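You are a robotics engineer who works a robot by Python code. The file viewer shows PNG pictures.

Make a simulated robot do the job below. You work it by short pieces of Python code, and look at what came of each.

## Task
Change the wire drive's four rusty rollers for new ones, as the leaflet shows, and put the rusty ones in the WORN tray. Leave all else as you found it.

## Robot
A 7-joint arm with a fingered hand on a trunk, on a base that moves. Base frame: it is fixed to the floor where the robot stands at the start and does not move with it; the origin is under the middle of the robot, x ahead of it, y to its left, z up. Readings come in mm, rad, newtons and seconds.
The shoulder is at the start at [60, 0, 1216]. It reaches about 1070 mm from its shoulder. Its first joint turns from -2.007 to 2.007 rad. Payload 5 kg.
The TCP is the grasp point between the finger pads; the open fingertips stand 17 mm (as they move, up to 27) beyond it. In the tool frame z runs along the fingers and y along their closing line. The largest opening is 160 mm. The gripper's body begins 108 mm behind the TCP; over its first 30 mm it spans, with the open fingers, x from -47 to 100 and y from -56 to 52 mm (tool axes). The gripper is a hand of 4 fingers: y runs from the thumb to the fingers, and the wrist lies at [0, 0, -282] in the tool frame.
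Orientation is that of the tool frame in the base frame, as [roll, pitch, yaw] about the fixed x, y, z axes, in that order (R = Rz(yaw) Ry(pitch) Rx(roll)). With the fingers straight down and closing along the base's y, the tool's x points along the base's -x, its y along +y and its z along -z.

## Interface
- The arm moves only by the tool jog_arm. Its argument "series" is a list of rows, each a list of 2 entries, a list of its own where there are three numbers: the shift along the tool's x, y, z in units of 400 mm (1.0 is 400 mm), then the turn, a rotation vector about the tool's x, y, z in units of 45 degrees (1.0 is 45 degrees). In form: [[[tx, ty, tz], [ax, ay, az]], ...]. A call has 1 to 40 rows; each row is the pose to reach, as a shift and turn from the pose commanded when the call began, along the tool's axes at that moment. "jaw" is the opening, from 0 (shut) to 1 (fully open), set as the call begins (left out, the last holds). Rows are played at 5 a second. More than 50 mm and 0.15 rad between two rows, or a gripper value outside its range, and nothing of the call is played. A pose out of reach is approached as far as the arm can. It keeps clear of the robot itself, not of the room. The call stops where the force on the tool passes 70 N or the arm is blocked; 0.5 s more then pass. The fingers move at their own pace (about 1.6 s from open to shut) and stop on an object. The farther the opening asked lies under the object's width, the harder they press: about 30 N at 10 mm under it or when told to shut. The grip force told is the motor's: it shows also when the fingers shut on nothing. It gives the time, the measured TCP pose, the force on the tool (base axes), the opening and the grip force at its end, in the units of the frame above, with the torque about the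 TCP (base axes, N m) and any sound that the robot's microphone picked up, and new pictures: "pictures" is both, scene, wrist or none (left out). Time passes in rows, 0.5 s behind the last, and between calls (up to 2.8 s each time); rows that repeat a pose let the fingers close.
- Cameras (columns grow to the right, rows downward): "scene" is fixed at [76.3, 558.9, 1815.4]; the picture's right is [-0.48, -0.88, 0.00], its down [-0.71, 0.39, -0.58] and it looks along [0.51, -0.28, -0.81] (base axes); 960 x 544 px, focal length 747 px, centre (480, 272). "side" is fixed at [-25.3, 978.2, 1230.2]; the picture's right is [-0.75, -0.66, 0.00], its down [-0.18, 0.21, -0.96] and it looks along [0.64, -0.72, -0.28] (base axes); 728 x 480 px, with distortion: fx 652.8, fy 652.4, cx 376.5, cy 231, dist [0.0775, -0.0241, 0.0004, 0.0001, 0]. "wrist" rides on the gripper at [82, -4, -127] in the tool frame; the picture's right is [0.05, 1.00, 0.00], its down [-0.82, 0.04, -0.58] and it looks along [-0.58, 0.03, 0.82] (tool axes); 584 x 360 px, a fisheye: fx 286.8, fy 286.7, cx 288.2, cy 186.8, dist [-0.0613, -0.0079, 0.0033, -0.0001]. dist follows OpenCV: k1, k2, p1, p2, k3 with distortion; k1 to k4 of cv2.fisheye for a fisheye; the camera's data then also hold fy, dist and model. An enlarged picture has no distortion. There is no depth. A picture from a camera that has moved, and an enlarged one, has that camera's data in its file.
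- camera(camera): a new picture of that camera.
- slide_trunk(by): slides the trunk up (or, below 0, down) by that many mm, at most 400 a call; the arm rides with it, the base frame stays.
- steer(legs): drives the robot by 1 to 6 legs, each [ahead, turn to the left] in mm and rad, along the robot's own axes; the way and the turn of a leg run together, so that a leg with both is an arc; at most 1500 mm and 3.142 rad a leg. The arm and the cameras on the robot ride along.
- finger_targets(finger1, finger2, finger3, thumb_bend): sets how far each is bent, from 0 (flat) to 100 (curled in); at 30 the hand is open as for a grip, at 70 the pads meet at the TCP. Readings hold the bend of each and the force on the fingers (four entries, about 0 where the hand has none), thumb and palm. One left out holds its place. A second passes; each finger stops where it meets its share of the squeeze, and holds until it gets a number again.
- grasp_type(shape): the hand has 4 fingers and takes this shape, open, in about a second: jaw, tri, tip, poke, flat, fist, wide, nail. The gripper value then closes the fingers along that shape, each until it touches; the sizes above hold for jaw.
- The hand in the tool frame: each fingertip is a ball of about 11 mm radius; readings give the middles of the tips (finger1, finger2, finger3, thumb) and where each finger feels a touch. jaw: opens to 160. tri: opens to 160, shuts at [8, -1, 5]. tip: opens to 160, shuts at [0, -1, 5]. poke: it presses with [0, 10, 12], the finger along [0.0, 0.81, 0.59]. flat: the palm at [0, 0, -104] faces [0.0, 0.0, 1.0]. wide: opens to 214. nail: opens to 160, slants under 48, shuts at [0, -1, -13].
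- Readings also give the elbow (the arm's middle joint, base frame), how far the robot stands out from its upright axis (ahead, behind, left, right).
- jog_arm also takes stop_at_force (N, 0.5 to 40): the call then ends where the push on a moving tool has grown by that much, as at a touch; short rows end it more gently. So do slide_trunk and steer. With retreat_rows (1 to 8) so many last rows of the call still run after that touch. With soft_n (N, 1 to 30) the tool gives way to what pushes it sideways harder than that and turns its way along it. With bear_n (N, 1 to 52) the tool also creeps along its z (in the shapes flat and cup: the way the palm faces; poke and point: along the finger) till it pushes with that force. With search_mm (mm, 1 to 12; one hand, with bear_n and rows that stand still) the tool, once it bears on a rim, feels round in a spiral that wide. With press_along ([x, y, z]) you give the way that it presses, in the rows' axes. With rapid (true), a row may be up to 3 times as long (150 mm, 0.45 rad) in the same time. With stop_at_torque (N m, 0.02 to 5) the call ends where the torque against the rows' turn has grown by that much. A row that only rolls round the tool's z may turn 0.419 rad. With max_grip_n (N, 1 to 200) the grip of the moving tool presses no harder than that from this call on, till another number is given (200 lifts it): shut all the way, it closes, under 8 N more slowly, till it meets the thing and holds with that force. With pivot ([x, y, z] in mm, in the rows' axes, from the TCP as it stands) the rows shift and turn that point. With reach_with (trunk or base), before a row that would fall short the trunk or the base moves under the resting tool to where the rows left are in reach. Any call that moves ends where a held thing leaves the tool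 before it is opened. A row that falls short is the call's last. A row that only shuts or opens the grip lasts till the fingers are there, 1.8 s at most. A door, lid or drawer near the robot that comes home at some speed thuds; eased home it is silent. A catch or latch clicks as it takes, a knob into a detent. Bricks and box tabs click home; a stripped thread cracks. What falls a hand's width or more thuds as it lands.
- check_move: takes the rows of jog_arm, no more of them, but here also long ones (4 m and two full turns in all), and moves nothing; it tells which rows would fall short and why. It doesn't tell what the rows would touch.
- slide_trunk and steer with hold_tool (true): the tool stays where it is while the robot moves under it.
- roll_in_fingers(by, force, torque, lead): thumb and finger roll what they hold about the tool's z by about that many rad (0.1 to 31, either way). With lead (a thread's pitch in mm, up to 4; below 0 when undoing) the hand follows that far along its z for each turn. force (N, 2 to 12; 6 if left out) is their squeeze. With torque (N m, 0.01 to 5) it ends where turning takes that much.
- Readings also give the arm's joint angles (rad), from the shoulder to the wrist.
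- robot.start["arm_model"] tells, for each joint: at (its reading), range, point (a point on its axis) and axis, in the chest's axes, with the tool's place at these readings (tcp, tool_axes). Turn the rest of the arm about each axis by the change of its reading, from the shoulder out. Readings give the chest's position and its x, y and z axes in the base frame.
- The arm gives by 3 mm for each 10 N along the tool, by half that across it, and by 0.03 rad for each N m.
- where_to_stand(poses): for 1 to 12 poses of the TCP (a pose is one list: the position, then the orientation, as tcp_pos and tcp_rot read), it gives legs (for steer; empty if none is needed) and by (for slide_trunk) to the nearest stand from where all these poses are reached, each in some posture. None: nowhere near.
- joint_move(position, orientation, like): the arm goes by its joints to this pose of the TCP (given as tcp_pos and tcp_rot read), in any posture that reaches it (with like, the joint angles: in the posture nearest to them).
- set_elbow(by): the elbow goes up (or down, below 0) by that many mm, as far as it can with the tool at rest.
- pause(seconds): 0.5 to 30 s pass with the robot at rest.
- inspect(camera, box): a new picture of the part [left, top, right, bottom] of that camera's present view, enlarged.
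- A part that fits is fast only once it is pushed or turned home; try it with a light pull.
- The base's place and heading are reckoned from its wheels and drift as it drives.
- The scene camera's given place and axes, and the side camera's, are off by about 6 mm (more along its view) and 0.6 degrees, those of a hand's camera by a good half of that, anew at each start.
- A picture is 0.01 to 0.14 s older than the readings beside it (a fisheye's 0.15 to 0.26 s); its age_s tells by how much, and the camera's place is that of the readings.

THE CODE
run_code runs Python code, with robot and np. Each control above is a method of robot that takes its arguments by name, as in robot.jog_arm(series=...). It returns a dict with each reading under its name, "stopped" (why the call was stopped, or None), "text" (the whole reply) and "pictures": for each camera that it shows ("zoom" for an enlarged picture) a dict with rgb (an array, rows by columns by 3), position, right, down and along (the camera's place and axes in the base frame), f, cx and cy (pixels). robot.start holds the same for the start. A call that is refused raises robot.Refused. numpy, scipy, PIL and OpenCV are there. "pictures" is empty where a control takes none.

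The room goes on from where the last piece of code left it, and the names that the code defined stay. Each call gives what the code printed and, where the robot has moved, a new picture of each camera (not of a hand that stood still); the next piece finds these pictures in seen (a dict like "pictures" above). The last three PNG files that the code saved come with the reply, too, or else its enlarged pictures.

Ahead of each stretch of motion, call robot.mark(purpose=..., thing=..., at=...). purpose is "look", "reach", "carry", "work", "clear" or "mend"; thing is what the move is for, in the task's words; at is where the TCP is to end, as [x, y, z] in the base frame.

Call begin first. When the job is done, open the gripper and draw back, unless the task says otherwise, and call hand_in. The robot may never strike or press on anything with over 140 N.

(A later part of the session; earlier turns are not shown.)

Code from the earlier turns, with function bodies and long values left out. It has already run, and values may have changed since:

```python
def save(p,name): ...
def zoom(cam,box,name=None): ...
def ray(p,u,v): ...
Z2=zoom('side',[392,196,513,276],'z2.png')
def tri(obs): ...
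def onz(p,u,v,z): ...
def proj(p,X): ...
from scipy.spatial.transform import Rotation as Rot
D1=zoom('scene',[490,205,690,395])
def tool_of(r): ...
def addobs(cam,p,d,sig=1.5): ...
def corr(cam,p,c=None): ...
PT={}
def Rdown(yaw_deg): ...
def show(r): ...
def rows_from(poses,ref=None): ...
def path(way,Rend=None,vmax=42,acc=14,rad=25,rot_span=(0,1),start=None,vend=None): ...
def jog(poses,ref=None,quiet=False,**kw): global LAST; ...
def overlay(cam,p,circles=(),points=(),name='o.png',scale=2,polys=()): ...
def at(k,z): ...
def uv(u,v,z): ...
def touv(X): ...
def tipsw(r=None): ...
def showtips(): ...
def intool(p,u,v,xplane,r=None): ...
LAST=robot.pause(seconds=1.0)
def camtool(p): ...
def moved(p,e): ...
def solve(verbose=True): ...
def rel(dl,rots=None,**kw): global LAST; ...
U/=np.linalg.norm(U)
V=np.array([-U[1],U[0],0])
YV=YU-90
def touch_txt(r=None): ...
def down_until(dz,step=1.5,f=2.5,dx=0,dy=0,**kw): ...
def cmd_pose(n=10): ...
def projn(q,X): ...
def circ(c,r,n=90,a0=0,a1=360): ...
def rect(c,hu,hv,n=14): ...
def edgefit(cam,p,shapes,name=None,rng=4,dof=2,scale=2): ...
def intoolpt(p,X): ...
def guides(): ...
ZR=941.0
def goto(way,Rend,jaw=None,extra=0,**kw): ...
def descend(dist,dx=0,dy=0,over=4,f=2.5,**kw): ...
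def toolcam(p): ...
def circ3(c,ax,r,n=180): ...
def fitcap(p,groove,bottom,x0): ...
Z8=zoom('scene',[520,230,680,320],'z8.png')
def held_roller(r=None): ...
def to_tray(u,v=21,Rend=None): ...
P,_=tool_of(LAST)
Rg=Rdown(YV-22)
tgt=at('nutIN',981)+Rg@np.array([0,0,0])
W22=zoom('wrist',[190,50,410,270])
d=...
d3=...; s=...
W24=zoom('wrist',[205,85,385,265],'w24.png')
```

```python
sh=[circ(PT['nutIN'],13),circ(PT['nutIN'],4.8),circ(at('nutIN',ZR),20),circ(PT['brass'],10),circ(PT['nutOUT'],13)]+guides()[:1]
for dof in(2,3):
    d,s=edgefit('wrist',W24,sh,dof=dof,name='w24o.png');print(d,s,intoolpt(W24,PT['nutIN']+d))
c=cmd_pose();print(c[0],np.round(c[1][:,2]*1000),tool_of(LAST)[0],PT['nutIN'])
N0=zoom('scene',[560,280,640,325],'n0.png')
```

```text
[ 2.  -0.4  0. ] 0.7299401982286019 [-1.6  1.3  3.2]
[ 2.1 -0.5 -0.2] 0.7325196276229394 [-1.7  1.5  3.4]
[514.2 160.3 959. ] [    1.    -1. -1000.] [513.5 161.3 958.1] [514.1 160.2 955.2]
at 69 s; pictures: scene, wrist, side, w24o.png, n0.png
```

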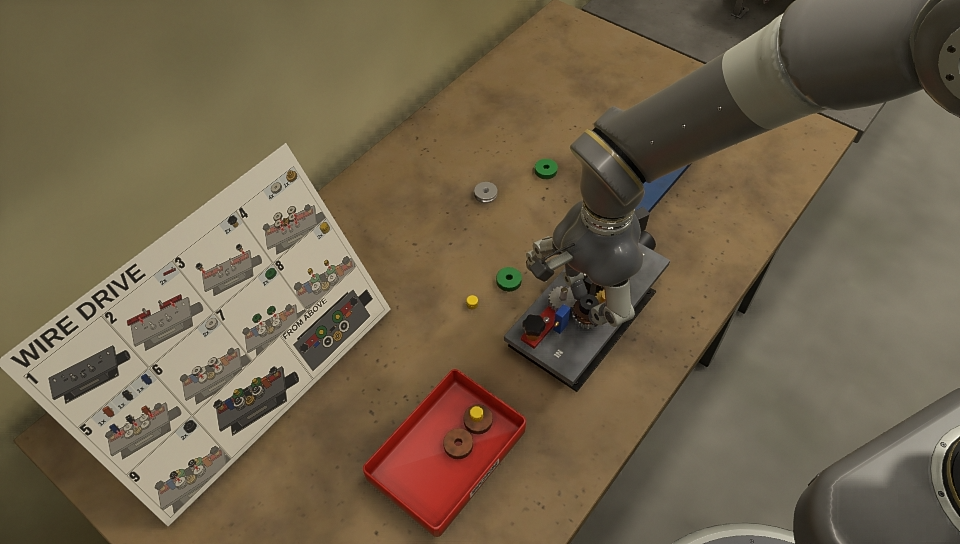

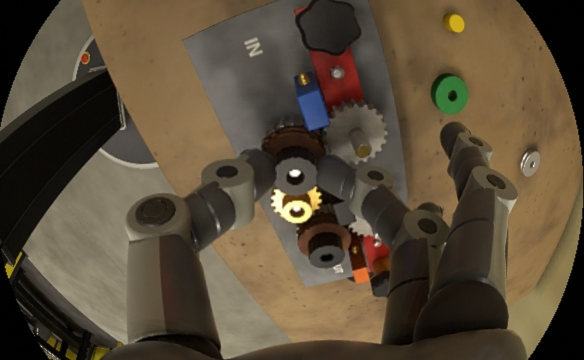

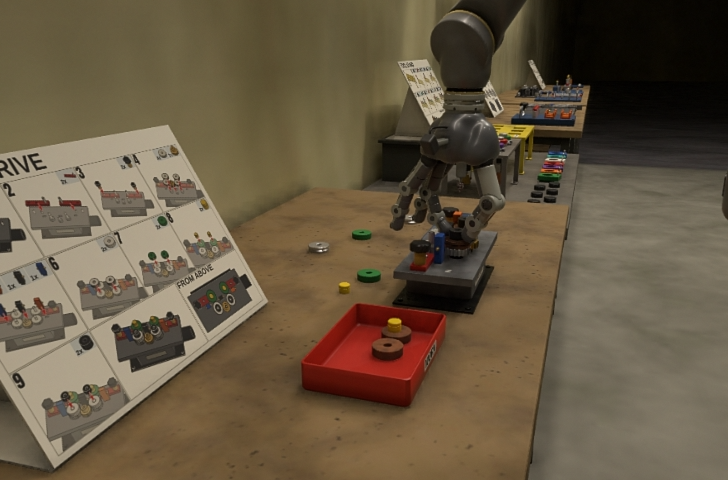

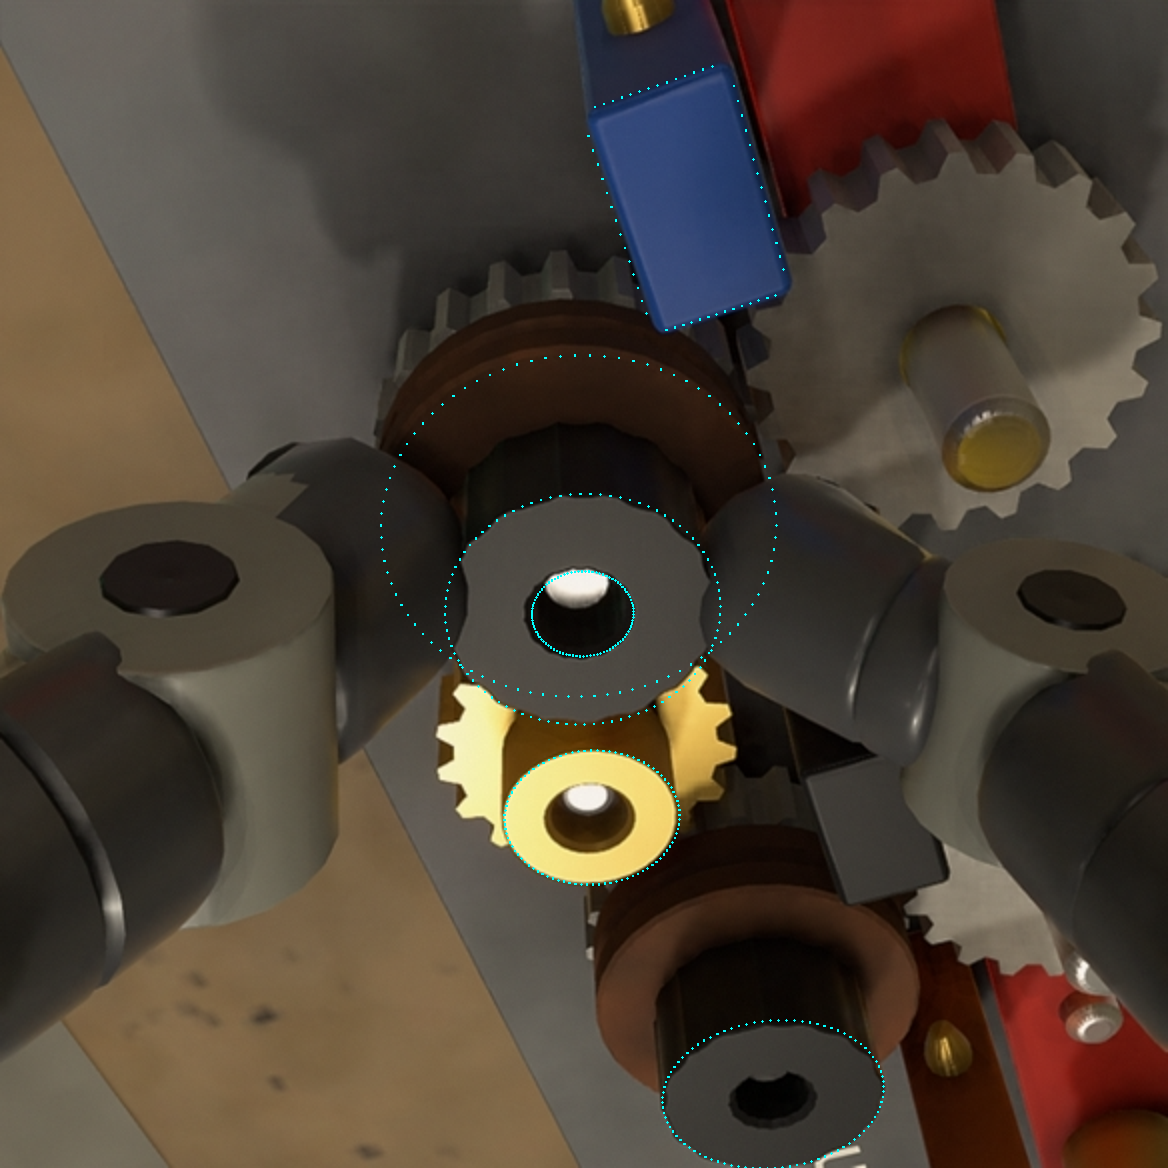

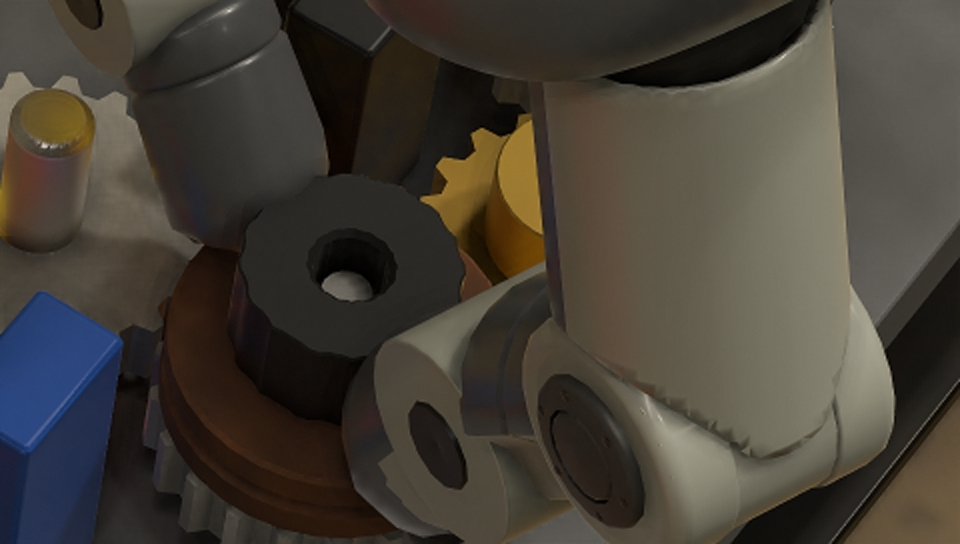

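```python
robot.mark(purpose='work',thing='unscrew the black nut on the IN roller',at=list(at('nutIN',965)))
rel([[-0.8,1.0,0.6]],quiet=True)
LAST=robot.roll_in_fingers(by=-3.0,force=8,lead=-1.0);show(LAST)
N1=zoom('scene',[560,280,640,325],'n1.png')
E14=zoom('side',[405,196,505,262],'e14.png')
W25=zoom('wrist',[205,85,385,265],'w25.png')
```

```text
t 107.8 P [514.6 159.9 969.9] yaw 22.2 zax [  -4.   34. -999.] F [-0.6, 1.7, 1.3] T [-0.05, -0.03, 0.01] w 76.5 gf 0.1 ff [0.0, 0.1, 0.1, 0.0, 1.8, 0.0] stop None
   | mean force: [-0.1, 1.05, 0.28]
   | touch: [-, -, -, [0.3, -59.2, 12.8]]
   | fingers rolled: -3.002
   | strokes: 4
   tips [-0.2, 49.9, 5.3] [0.5, -51.3, 3.8] q [0.031, 0.508, 0.41, 2.019, -0.461, 0.768, -1.618]
at 108 s; pictures: scene, wrist, side, n1.png, e14.png, w25.png
```

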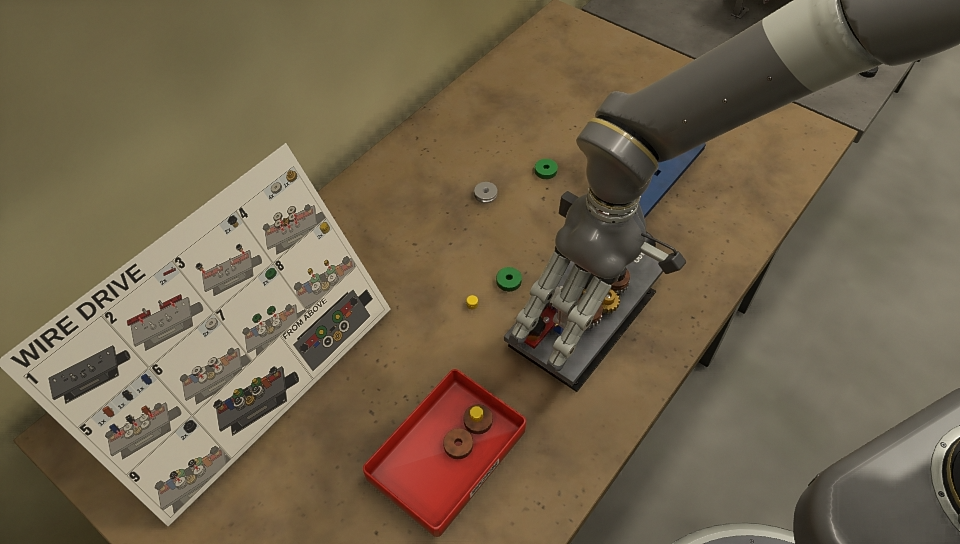

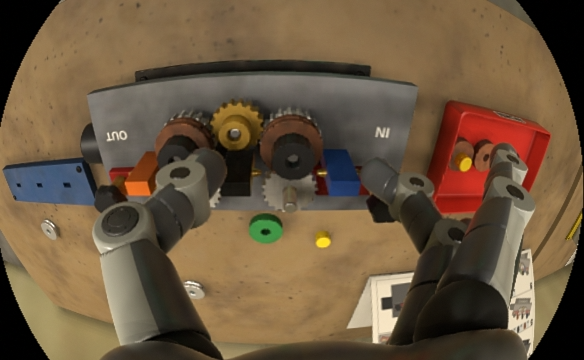

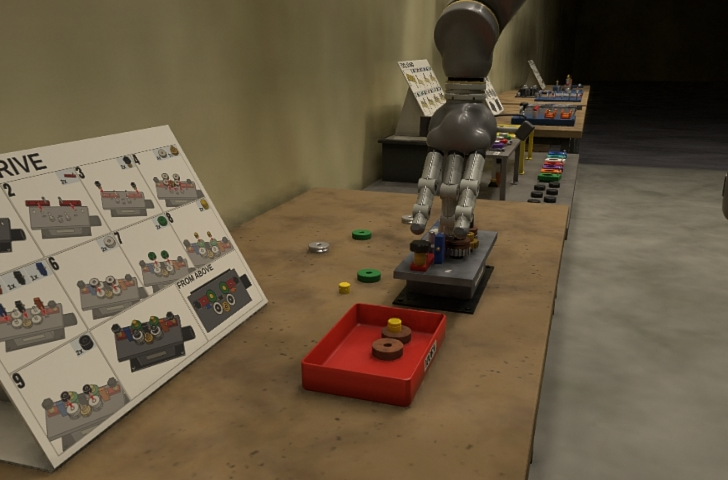

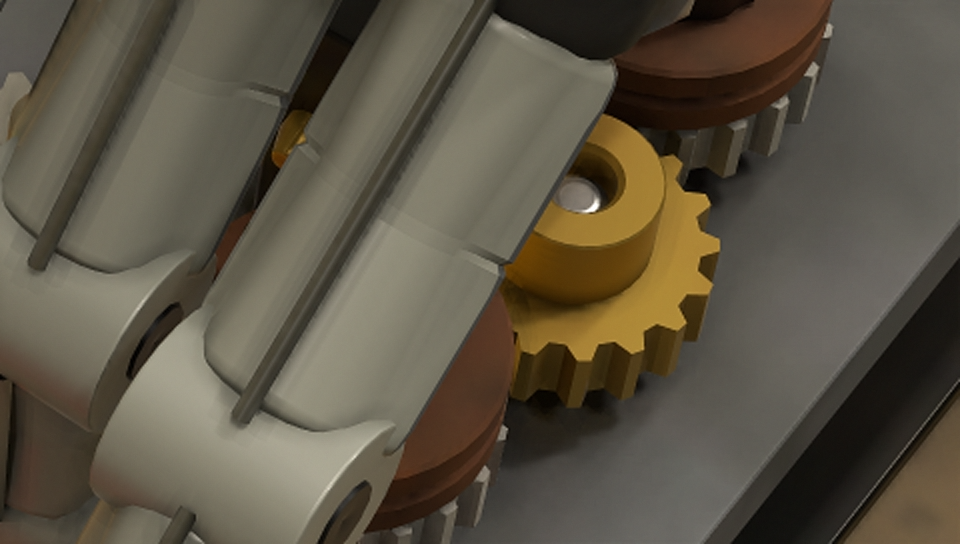

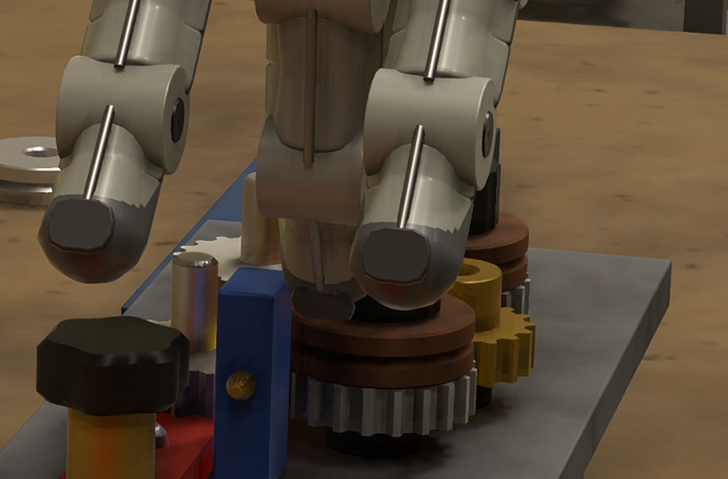

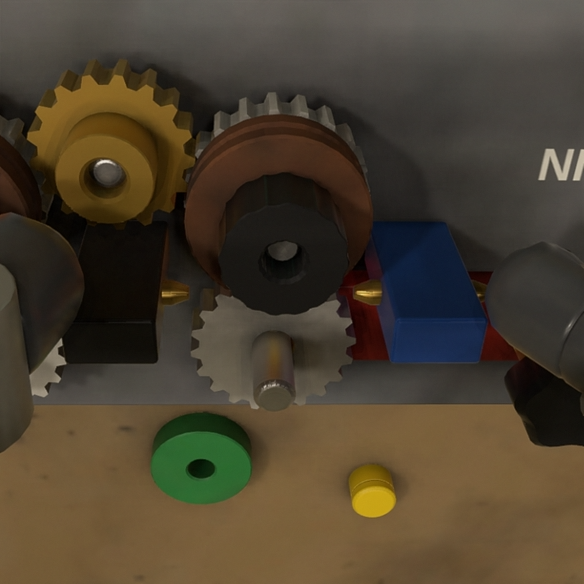

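```python
print(LAST['text']);showtips()
c=cmd_pose();print(c[0],np.round(c[1][:,2]*1000),np.degrees(np.arctan2(-c[1][0,1],c[1][1,1])))
W26=zoom('wrist',[170,60,400,260])
sh=[circ(at('nutIN',ZR),20),circ(PT['brass'],10),circ(at('capIN',949.5),4)]+guides()[:2]
d,s=edgefit('wrist',W26,sh,dof=3);print(d,s)
overlay('wrist',W26,[(PT['nutIN']+d,13),(PT['nutIN']+d,4.8),(at('nutIN',ZR)+d,13),(at('nutIN',ZR)+d,20),(PT['brass']+d,10)],points=[PT[k]+d+U*a*10+V*b*6 for k in('blue','black','orange') for a in(-1,1) for b in(-1,1)],name='w26.png')
Z9=zoom('side',[392,196,513,276],'z9.png')
Z10=zoom('scene',[490,205,690,395],'z10.png')
```

```text
time_s: 107.8
tcp_pos: [514.6, 159.9, 969.9]
tcp_rot: [3.108, 0.009, -2.755]
contact_force: [-0.6, 1.7, 1.3]
mean force: [-0.1, 1.05, 0.28]
ft_torque: [-0.05, -0.03, 0.01]
width: 76.5
gripper_force: 0.1
shape: tip
bend: [2.0, 51.0, 2.0, 50.0]
finger forces: [0.0, 0.1, 0.1, 0.0, 1.8, 0.0]
fingertips: [[29.6, 125.5, -15.7], [-0.2, 49.9, 5.3], [-29.5, 123.4, -13.4], [0.5, -51.3, 3.8]]
touch: [-, -, -, [0.3, -59.2, 12.8]]
joint angles: [0.031, 0.508, 0.41, 2.019, -0.461, 0.768, -1.618]
elbow: [281.5, 8.0, 1537.7]
trunk travel left (down, up): [-825.0, 165.0]
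robot x, y, heading: [0.1, -1.6, -0.001]
stands out: [580.0, 302.0, 345.0, 345.0]
chest position: [0.6, 0.7, 1217.0]
chest axes: [[1.0, 0.0001, 0.0], [-0.0001, 1.0, -0.0002], [0.0, 0.0002, 1.0]]
fingers rolled: -3.002
strokes: 4
   f1 [-160.7  -48.   989.5]
   f2 [-85.3 -19.3 966.3]
   f3 [-157.6   11.1  987.7]
   th [ 15.8 -21.8 964.4]
[516.2 160.  971.4] [  -7.   41. -999.] 22.06178179816506
[ 0.8  0.5 -0.6] 0.7155259584190969
at 108 s; pictures: scene, wrist, side, w26.png, z9.png, z10.png
```

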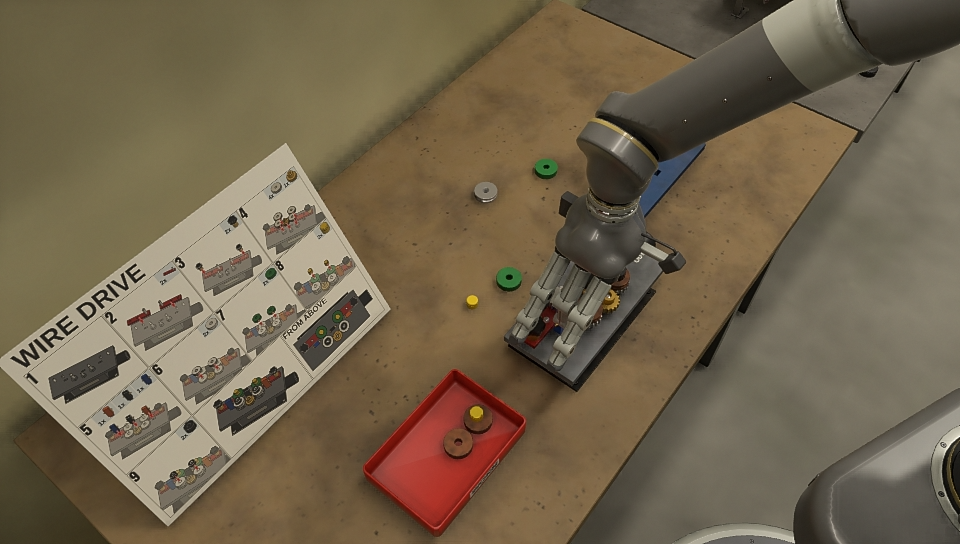

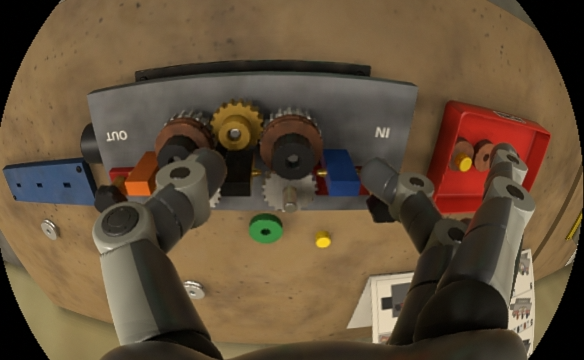

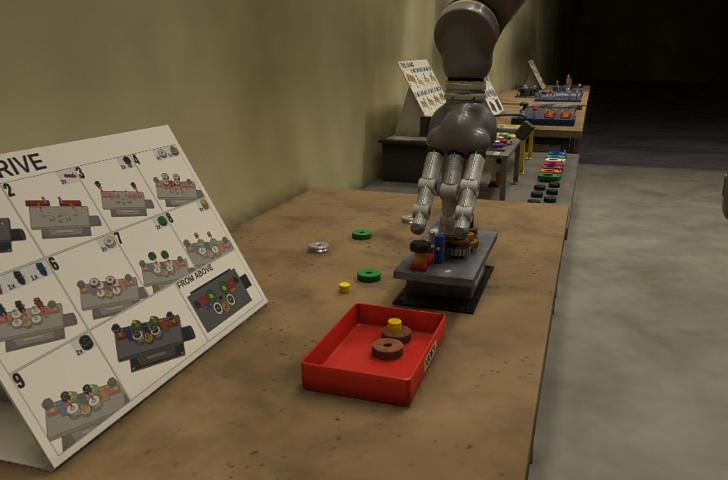

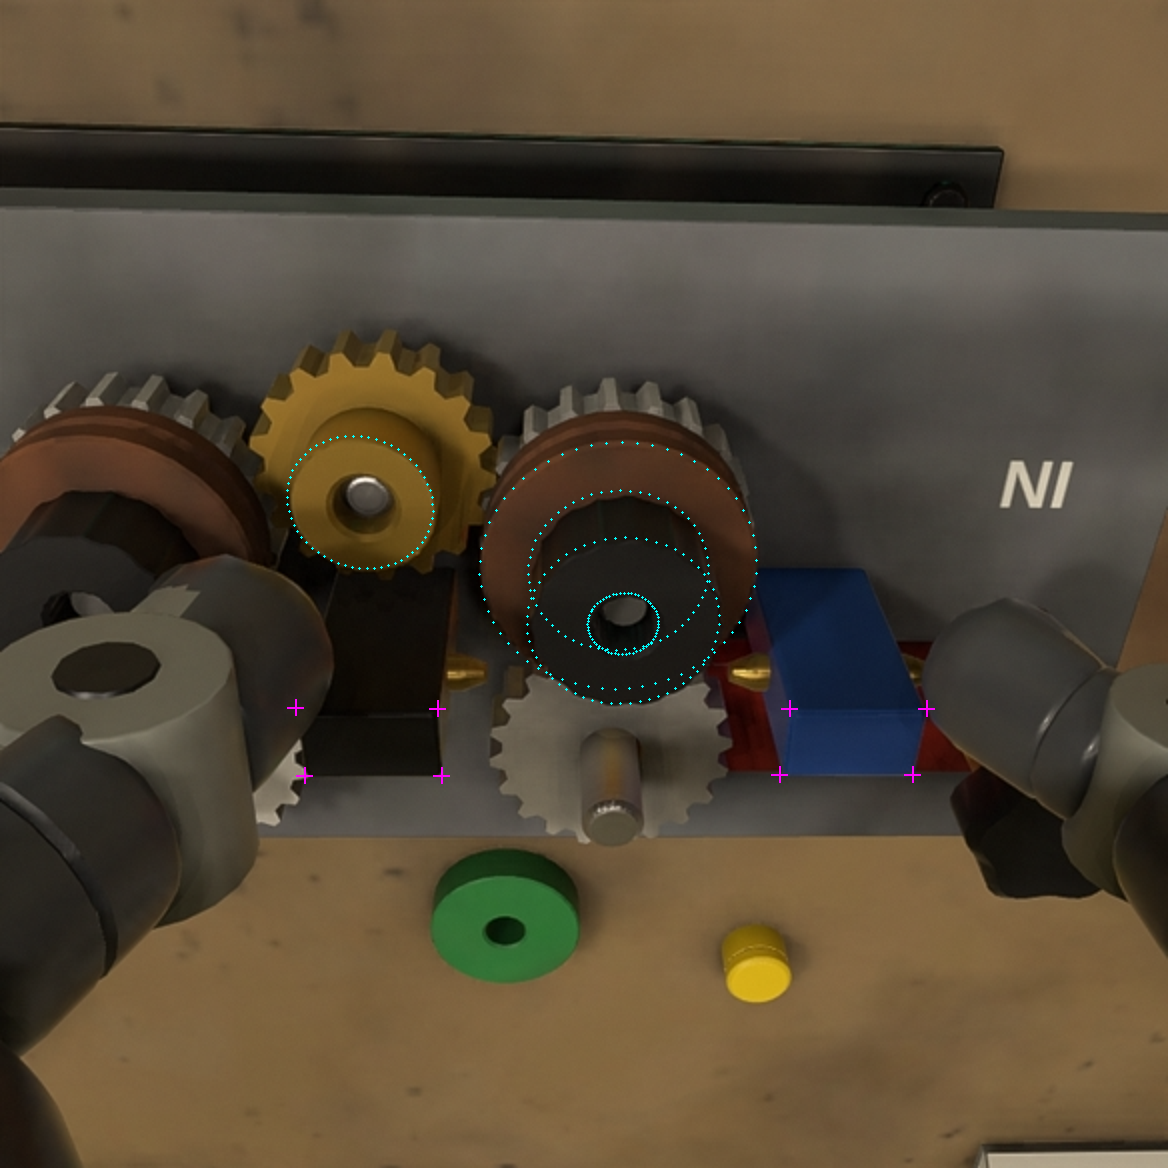

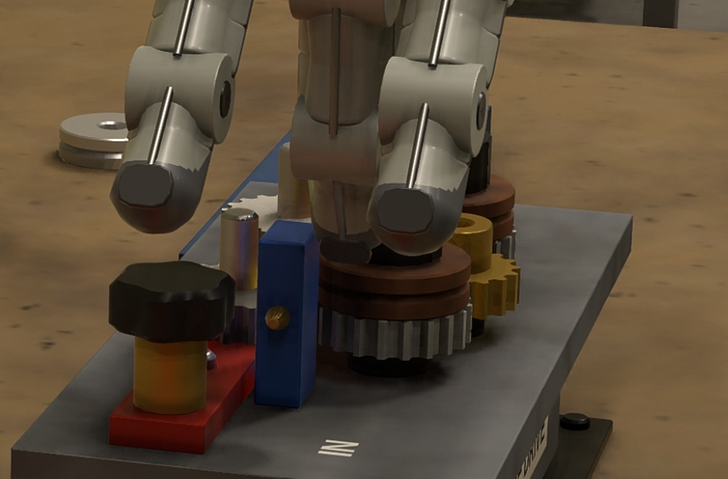

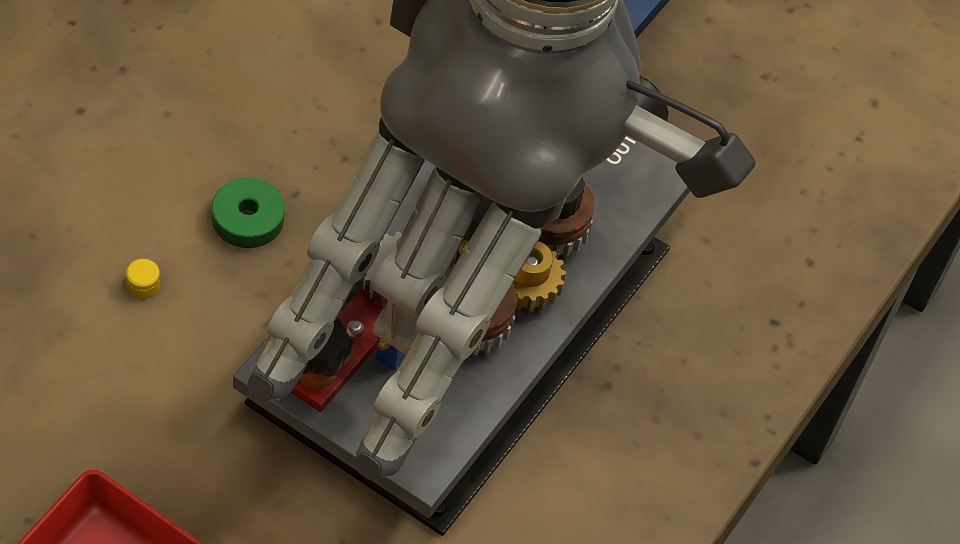

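```python
print('knobIN',touv(tri([(corr('scene',D1),320,338),(corr('side',Z2),172,276)])[0]),'pin',touv(tri([(corr('scene',Z8),266,357),(corr('side',Z9),239,214)])[0]))
def yaw_of(R): return np.degrees(np.arctan2(-R[0,1],R[1,1]))
def roll_steps(total,maxstep=22.0):
    n=int(np.ceil(abs(total)/maxstep))+2
    w=np.minimum(1,np.minimum(np.arange(1,n+1),np.arange(n,0,-1))/3.0)
    while abs(total)/w.sum()>maxstep:
        n+=1;w=np.minimum(1,np.minimum(np.arange(1,n+1),np.arange(n,0,-1))/3.0)
    return np.cumsum(w)/w.sum()*total
ref=c[:2];y0=yaw_of(c[1]);X=at('nutIN',986)+np.array([0.8,0,0])
ps=[(c[0]+[0,0,4],c[1]),(c[0]*0.5+X*0.5+[0,0,3],Rdown(y0)),(X,Rdown(y0))]+[(X,Rdown(y0+a)) for a in roll_steps(-225-y0)]
print(len(ps),robot.check_move(series=rows_from(ps,ref))['text'])
```

```text
knobIN [-108.8   19.7  951.8] pin [-34.8  20.5 947.6]
17 would fall short: row 13, 14, 15, 16, 17 (row 13: joint 7 at its end (1 is at the shoulder); short by 2.0 mm and 1.187 rad; another posture of the arm reaches the last pose; with reach_with the robot looks for a place from which the rows are in reach)
fingertips at the last pose, as now bent (base frame): [[447.0, 51.0, 1001.0], [480.0, 126.0, 980.0], [406.0, 94.0, 999.0], [551.0, 196.0, 982.0]]
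at 108 s; pictures: scene, wrist, side
```

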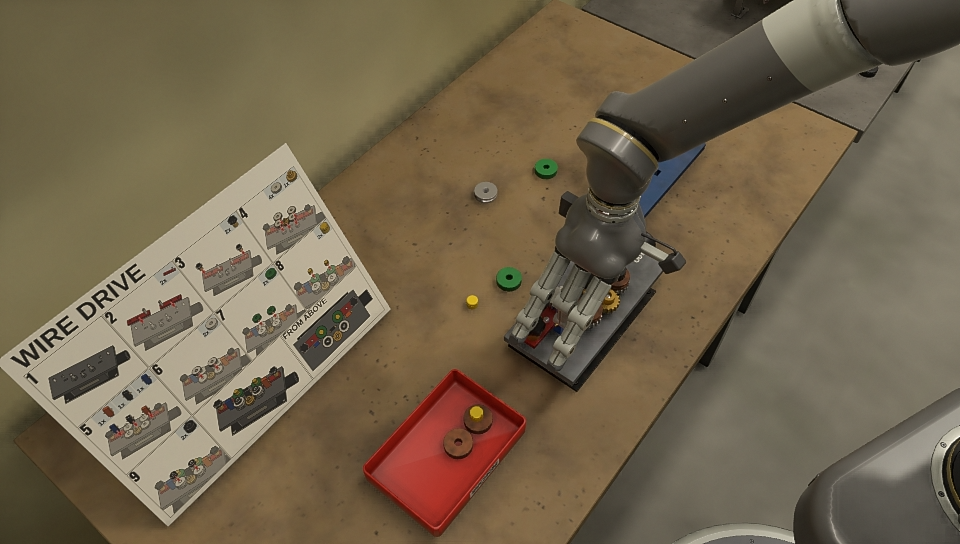

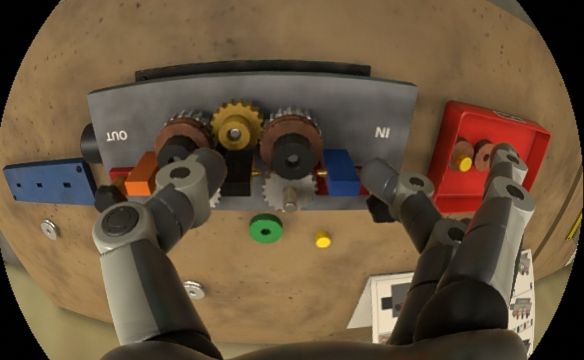

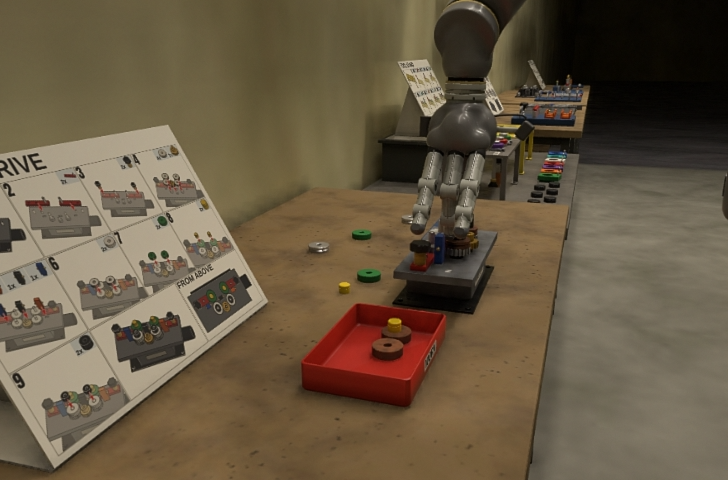

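```python
def rows_from(poses,ref=None):
    P,R=ref if ref is not None else tool_of(LAST);out=[];prev=np.zeros(3)
    for p,Q in poses:
        rv=Rot.from_matrix(R.T@Q).as_rotvec();a=np.linalg.norm(rv)
        if a>1e-6:
            c_=[rv/a*(a+2*np.pi*k) for k in(-1,0,1)];rv=min(c_,key=lambda v:np.linalg.norm(v-prev))
        prev=rv
        out.append([list(map(float,R.T@(np.array(p)-P)/400)),list(map(float,rv/(np.pi/4)))])
    return out
print(robot.check_move(series=rows_from(ps,ref))['text'])
print(np.round(np.array(rows_from(ps,ref))[:,1]*45).tolist())
for tot in(-160,-180,-200,-220,-240,-260,-280,60,75,90,110):
    print(tot,robot.check_move(series=[[[0,0,0],[0,0,float(-a/45)]] for a in roll_steps(tot)])['text'].split('\n')[0])
```

```text
every row is in reach
fingertips at the last pose, as now bent (base frame): [[447.0, 51.0, 1001.0], [480.0, 126.0, 980.0], [406.0, 94.0, 999.0], [551.0, 196.0, 982.0]]
[[0.0, 0.0, 0.0], [2.0, 1.0, -0.0], [2.0, 1.0, -0.0], [2.0, 0.0, 7.0], [2.0, 0.0, 21.0], [2.0, -0.0, 41.0], [2.0, -1.0, 62.0], [2.0, -1.0, 82.0], [2.0, -2.0, 103.0], [2.0, -2.0, 123.0], [2.0, -3.0, 144.0], [1.0, -3.0, 165.0], [1.0, -4.0, 185.0], [-0.0, -4.0, 206.0], [-1.0, -5.0, 226.0], [-2.0, -6.0, 240.0], [-2.0, -6.0, 247.0]]
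-160 every row is in reach
-180 every row is in reach
-200 every row is in reach
-220 every row is in reach
-240 every row is in reach
-260 every row is in reach
-280 every row is in reach
60 every row is in reach
75 every row is in reach
90 every row is in reach
110 every row is in reach
at 108 s; pictures: scene, wrist, side
```

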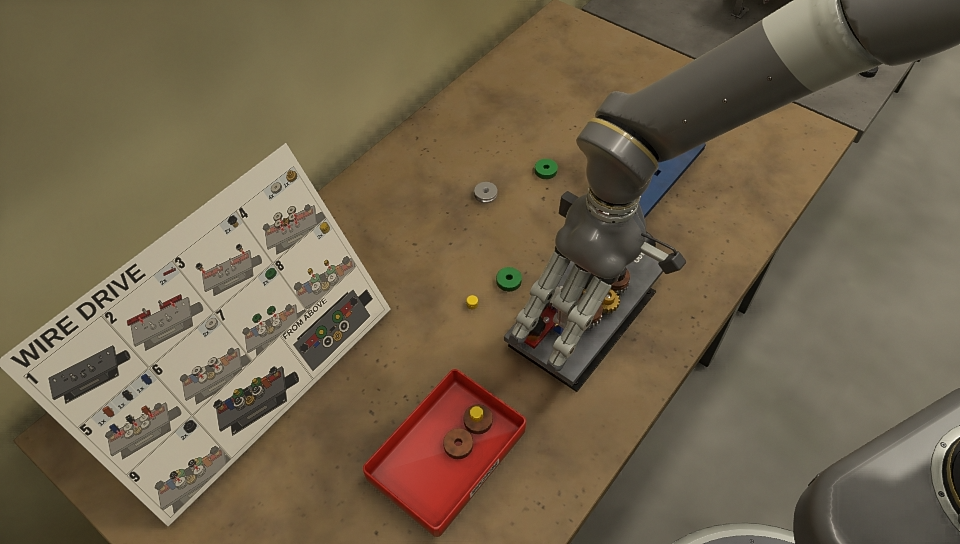

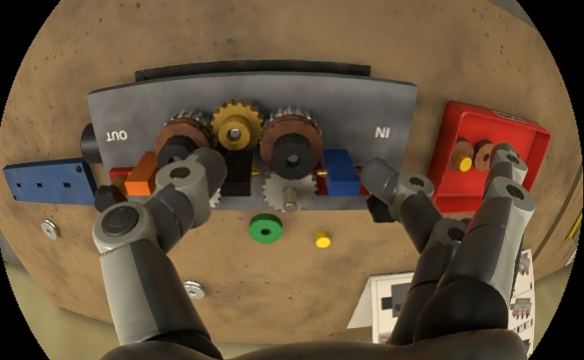

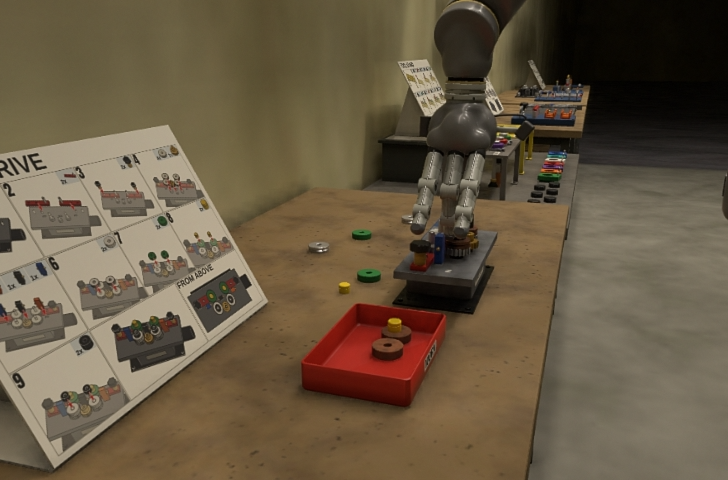

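```python
YA,YB=-220,80
ps=[(c[0]+[0,0,5],c[1]),(c[0]*0.5+X*0.5+[0,0,4],Rdown(y0)),(X,Rdown(y0))]+[(X,Rdown(y0+a)) for a in roll_steps(YA-y0)]
robot.mark(purpose='mend',thing='black nut on the IN roller, new grip on its top rim',at=list(at('nutIN',972)))
jog(ps,ref,jaw=16/160)
W27=zoom('wrist',[190,50,410,270])
sh=[circ(PT['nutIN'],13),circ(PT['nutIN'],4.8),circ(at('nutIN',ZR),20),circ(PT['brass'],10),circ(PT['nutOUT'],13)]
d,s=edgefit('wrist',W27,sh,dof=2,name='w27.png');print(d,s,intoolpt(W27,PT['nutIN']+d))
E15=zoom('side',[405,196,505,262],'e15.png')
```

```text
t 111.5 P [516.6 159.8 986.2] yaw 139.5 zax [   -0.     1. -1000.] F [-0.2, -0.7, 0.3] T [-0.02, 0.0, -0.02] w 16.0 gf 0.2 ff [0.0, 0.0, 0.0, 0.1, 0.2, 0.2] stop None
   | joints allow a turn about the tool's z of: [2.269, -5.934]
   tips [0.5, 18.0, 6.5] [0.7, -20.4, 4.5] q [-0.817, 0.515, -0.571, 2.009, 0.192, 0.852, 2.044]
[ 2.4 -0.4  0. ] 0.6308230279418381 [ 1.2  0.9 29.8]
at 112 s; pictures: scene, wrist, side, w27.png, e15.png
```

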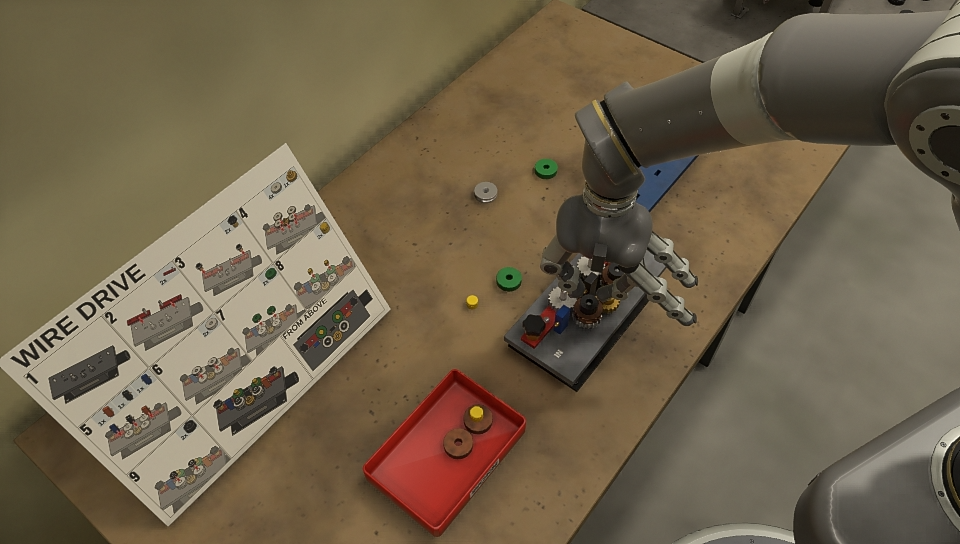

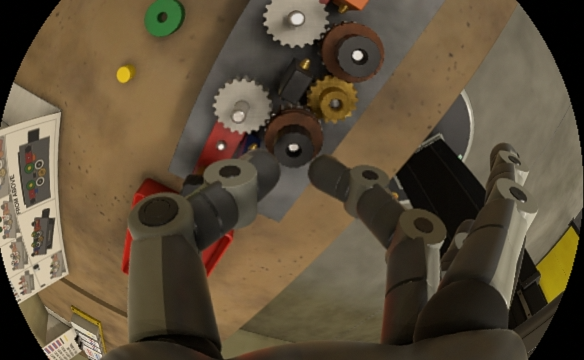

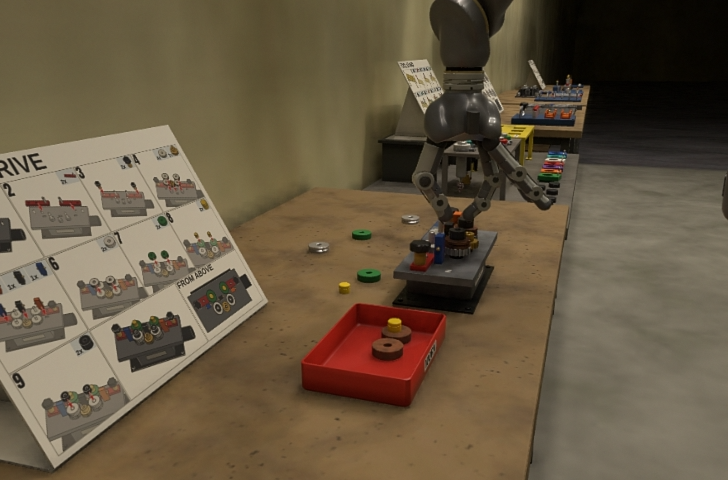

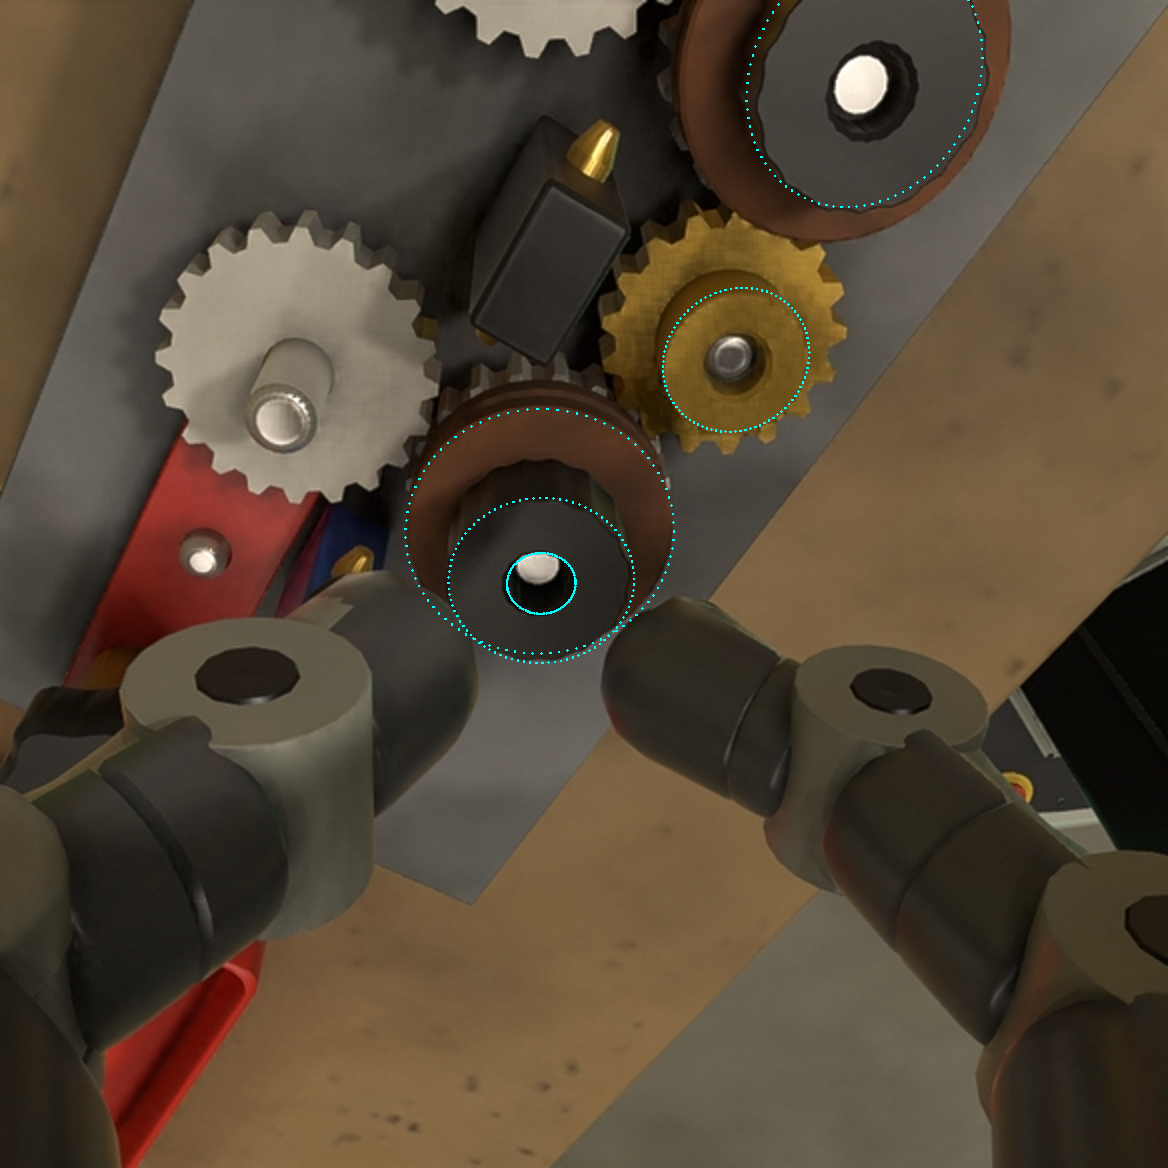

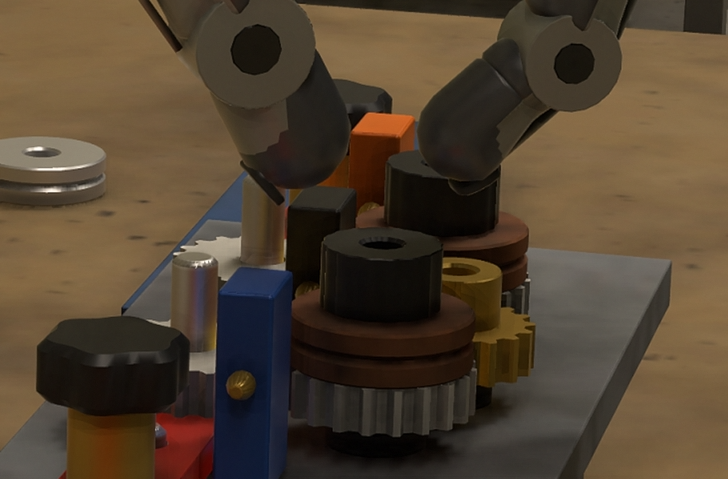

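```python
robot.mark(purpose='reach',thing='black nut on the IN roller',at=list(at('nutIN',972)))
descend(14,dx=1.2,dy=1.6,over=5,f=2.0)
robot.mark(purpose='work',thing='unscrew the black nut on the IN roller',at=list(at('nutIN',973)))
r=rel([[0,0,-0.8]]*6,jaw=0,max_grip_n=15,bear_n=3);showtips();print(r['fingertips'])
E16=zoom('side',[405,196,505,262],'e16.png')
W28=zoom('wrist',[205,85,385,265],'w28.png')
```

```text
t 113.8 P [514.7 158.1 970.7] yaw 139.9 zax [    0.     3. -1000.] F [0.9, 0.2, 1.6] T [-0.03, -0.01, -0.01] w 16.6 gf 0.0 ff [0.1, 0.1, 0.0, 0.0, 1.1, 0.0] stop stopped in row 9: the force on the tool changed by as much as was asked; the commanded pose now lies on the row's line, as far along as the tool got
   | touch: [-, -, -, [0.0, -14.1, 14.1]]
   | joints allow a turn about the tool's z of: [2.269, -5.934]
   | stopped in row 9: the force on the tool changed by as much as was asked; the commanded pose now lies on the row's line, as far along as the tool got
   tips [0.5, 18.0, 6.5] [0.7, -20.4, 4.5] q [-0.798, 0.539, -0.552, 2.019, 0.227, 0.81, 2.026]
t 116.1 P [513.4 157.3 971.9] yaw 140.1 zax [   -1.     2. -1000.] F [-1.7, -2.4, 2.6] T [-0.04, 0.03, 0.05] w 11.4 gf 15.2 ff [0.0, 11.4, 0.0, 0.0, 8.4, 0.0] stop None
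   | mean force: [-1.34, -1.62, 3.42]
   | touch: [-, [-2.7, 9.8, 14.6], -, [2.2, -14.6, 15.8]]
   | joints allow a turn about the tool's z of: [2.269, -5.934]
   tips [-0.1, 11.8, 4.8] [0.1, -13.7, 1.6] q [-0.799, 0.538, -0.553, 2.021, 0.223, 0.813, 2.026]
   f1 [ 37.5 -95.9 968.8]
   f2 [-28.1 -33.2 967.1]
   f3 [ -16.5 -121.9  968.2]
   th [-39.5 -10.3 970.3]
[[30.1, 97.4, 3.0], [-0.1, 11.8, 4.8], [-29.9, 96.2, 3.7], [0.1, -13.7, 1.6]]
at 116 s; pictures: scene, wrist, side, e16.png, w28.png
```

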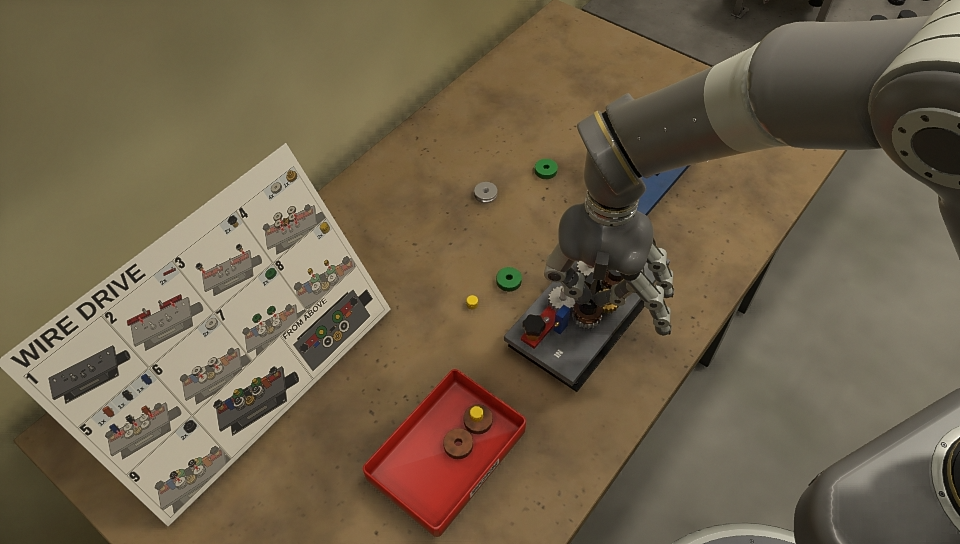

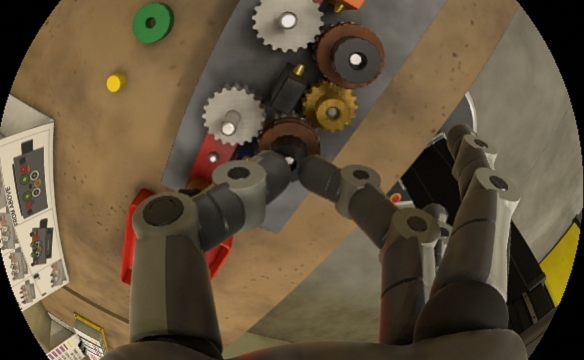

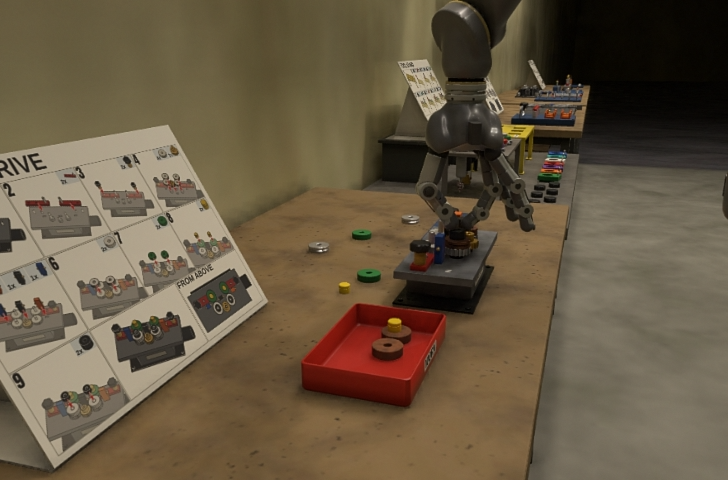

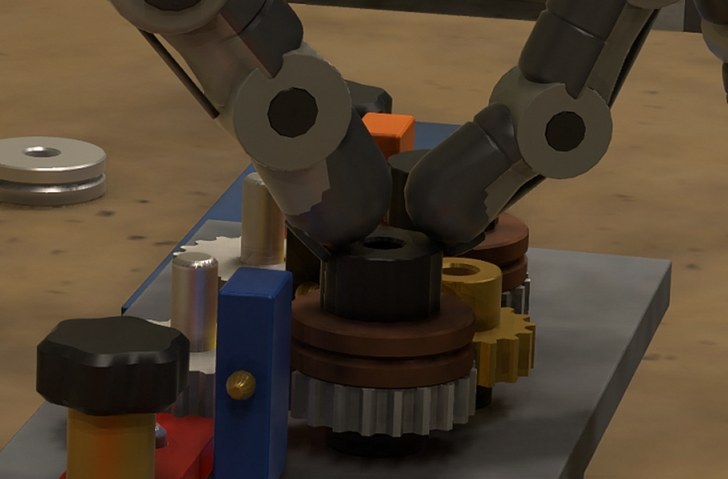

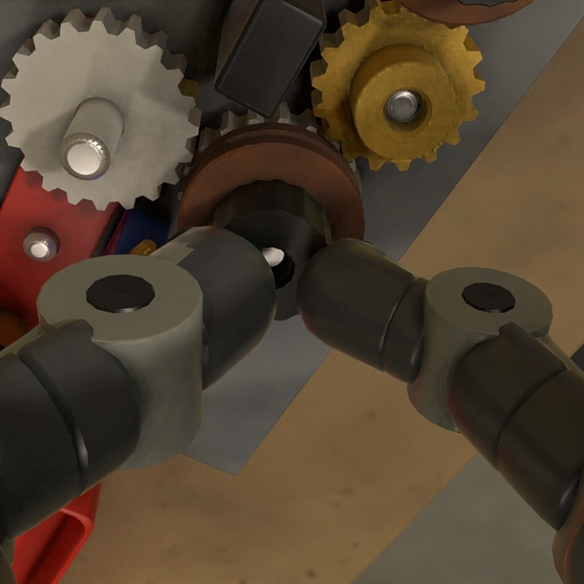

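```python
def unwrapped_yaw(R,near):
    y=yaw_of(R);return y+360*np.round((near-y)/360)
def stroke(N,y_from,y_to,e=(0,-1.7),step=17,dz=0,slow=True,**kw):
    """turn the tool about the vertical through N (xy); e is where N is to lie in the tool frame"""
    global LAST
    c=cmd_pose();P,R=c[:2];y0=unwrapped_yaw(R,y_from);e3=np.array([e[0],e[1],0.])
    sh=R.T@(np.r_[N[:2],P[2]]-(P+R@e3));sh[2]=0
    tot=y_to-y0;sg=np.sign(tot)
    ang=list(sg*np.array([2,6,12.]))+list(sg*12+roll_steps(tot-sg*12,step)) if slow else list(roll_steps(tot,step))
    rows=[[[float(sh[0]/400),float(sh[1]/400),float(dz*abs(a/tot)/400)],[0.,0.,float(-a/45)]] for a in ang]
    print('shift',sh,'rows',len(rows))
    LAST=robot.jog_arm(series=rows,pivot=[float(x) for x in e3],**kw);show(LAST);return LAST
NIN=np.array([515.3,159.7])
try:
    r=stroke(NIN,YA,YB,bear_n=3,stop_at_torque=0.6)
except robot.Refused as ex: print(ex)
E17=zoom('side',[405,196,505,262],'e17.png')
W29=zoom('wrist',[205,85,385,265],'w29.png')
```

```text
shift [-0.1 -0.5  0. ] rows 22
t 121.3 P [512.  160.1 971.6] yaw 80.0 zax [   -9.    -2. -1000.] F [-4.0, -0.4, 2.7] T [-0.02, 0.07, -0.02] w 11.5 gf 14.8 ff [0.1, 12.3, 0.0, 0.0, 8.5, 0.0] stop None
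   | touch: [-, [-2.6, 10.1, 15.8], -, [-0.1, -14.5, 15.5]]
   | joints allow a turn about the tool's z of: [6.283, -0.698]
   tips [-0.1, 11.8, 4.8] [0.1, -13.7, 1.6] q [0.215, 0.572, 0.663, 2.014, -0.742, 0.855, -2.421]
at 121 s; pictures: scene, wrist, side, e17.png, w29.png
```

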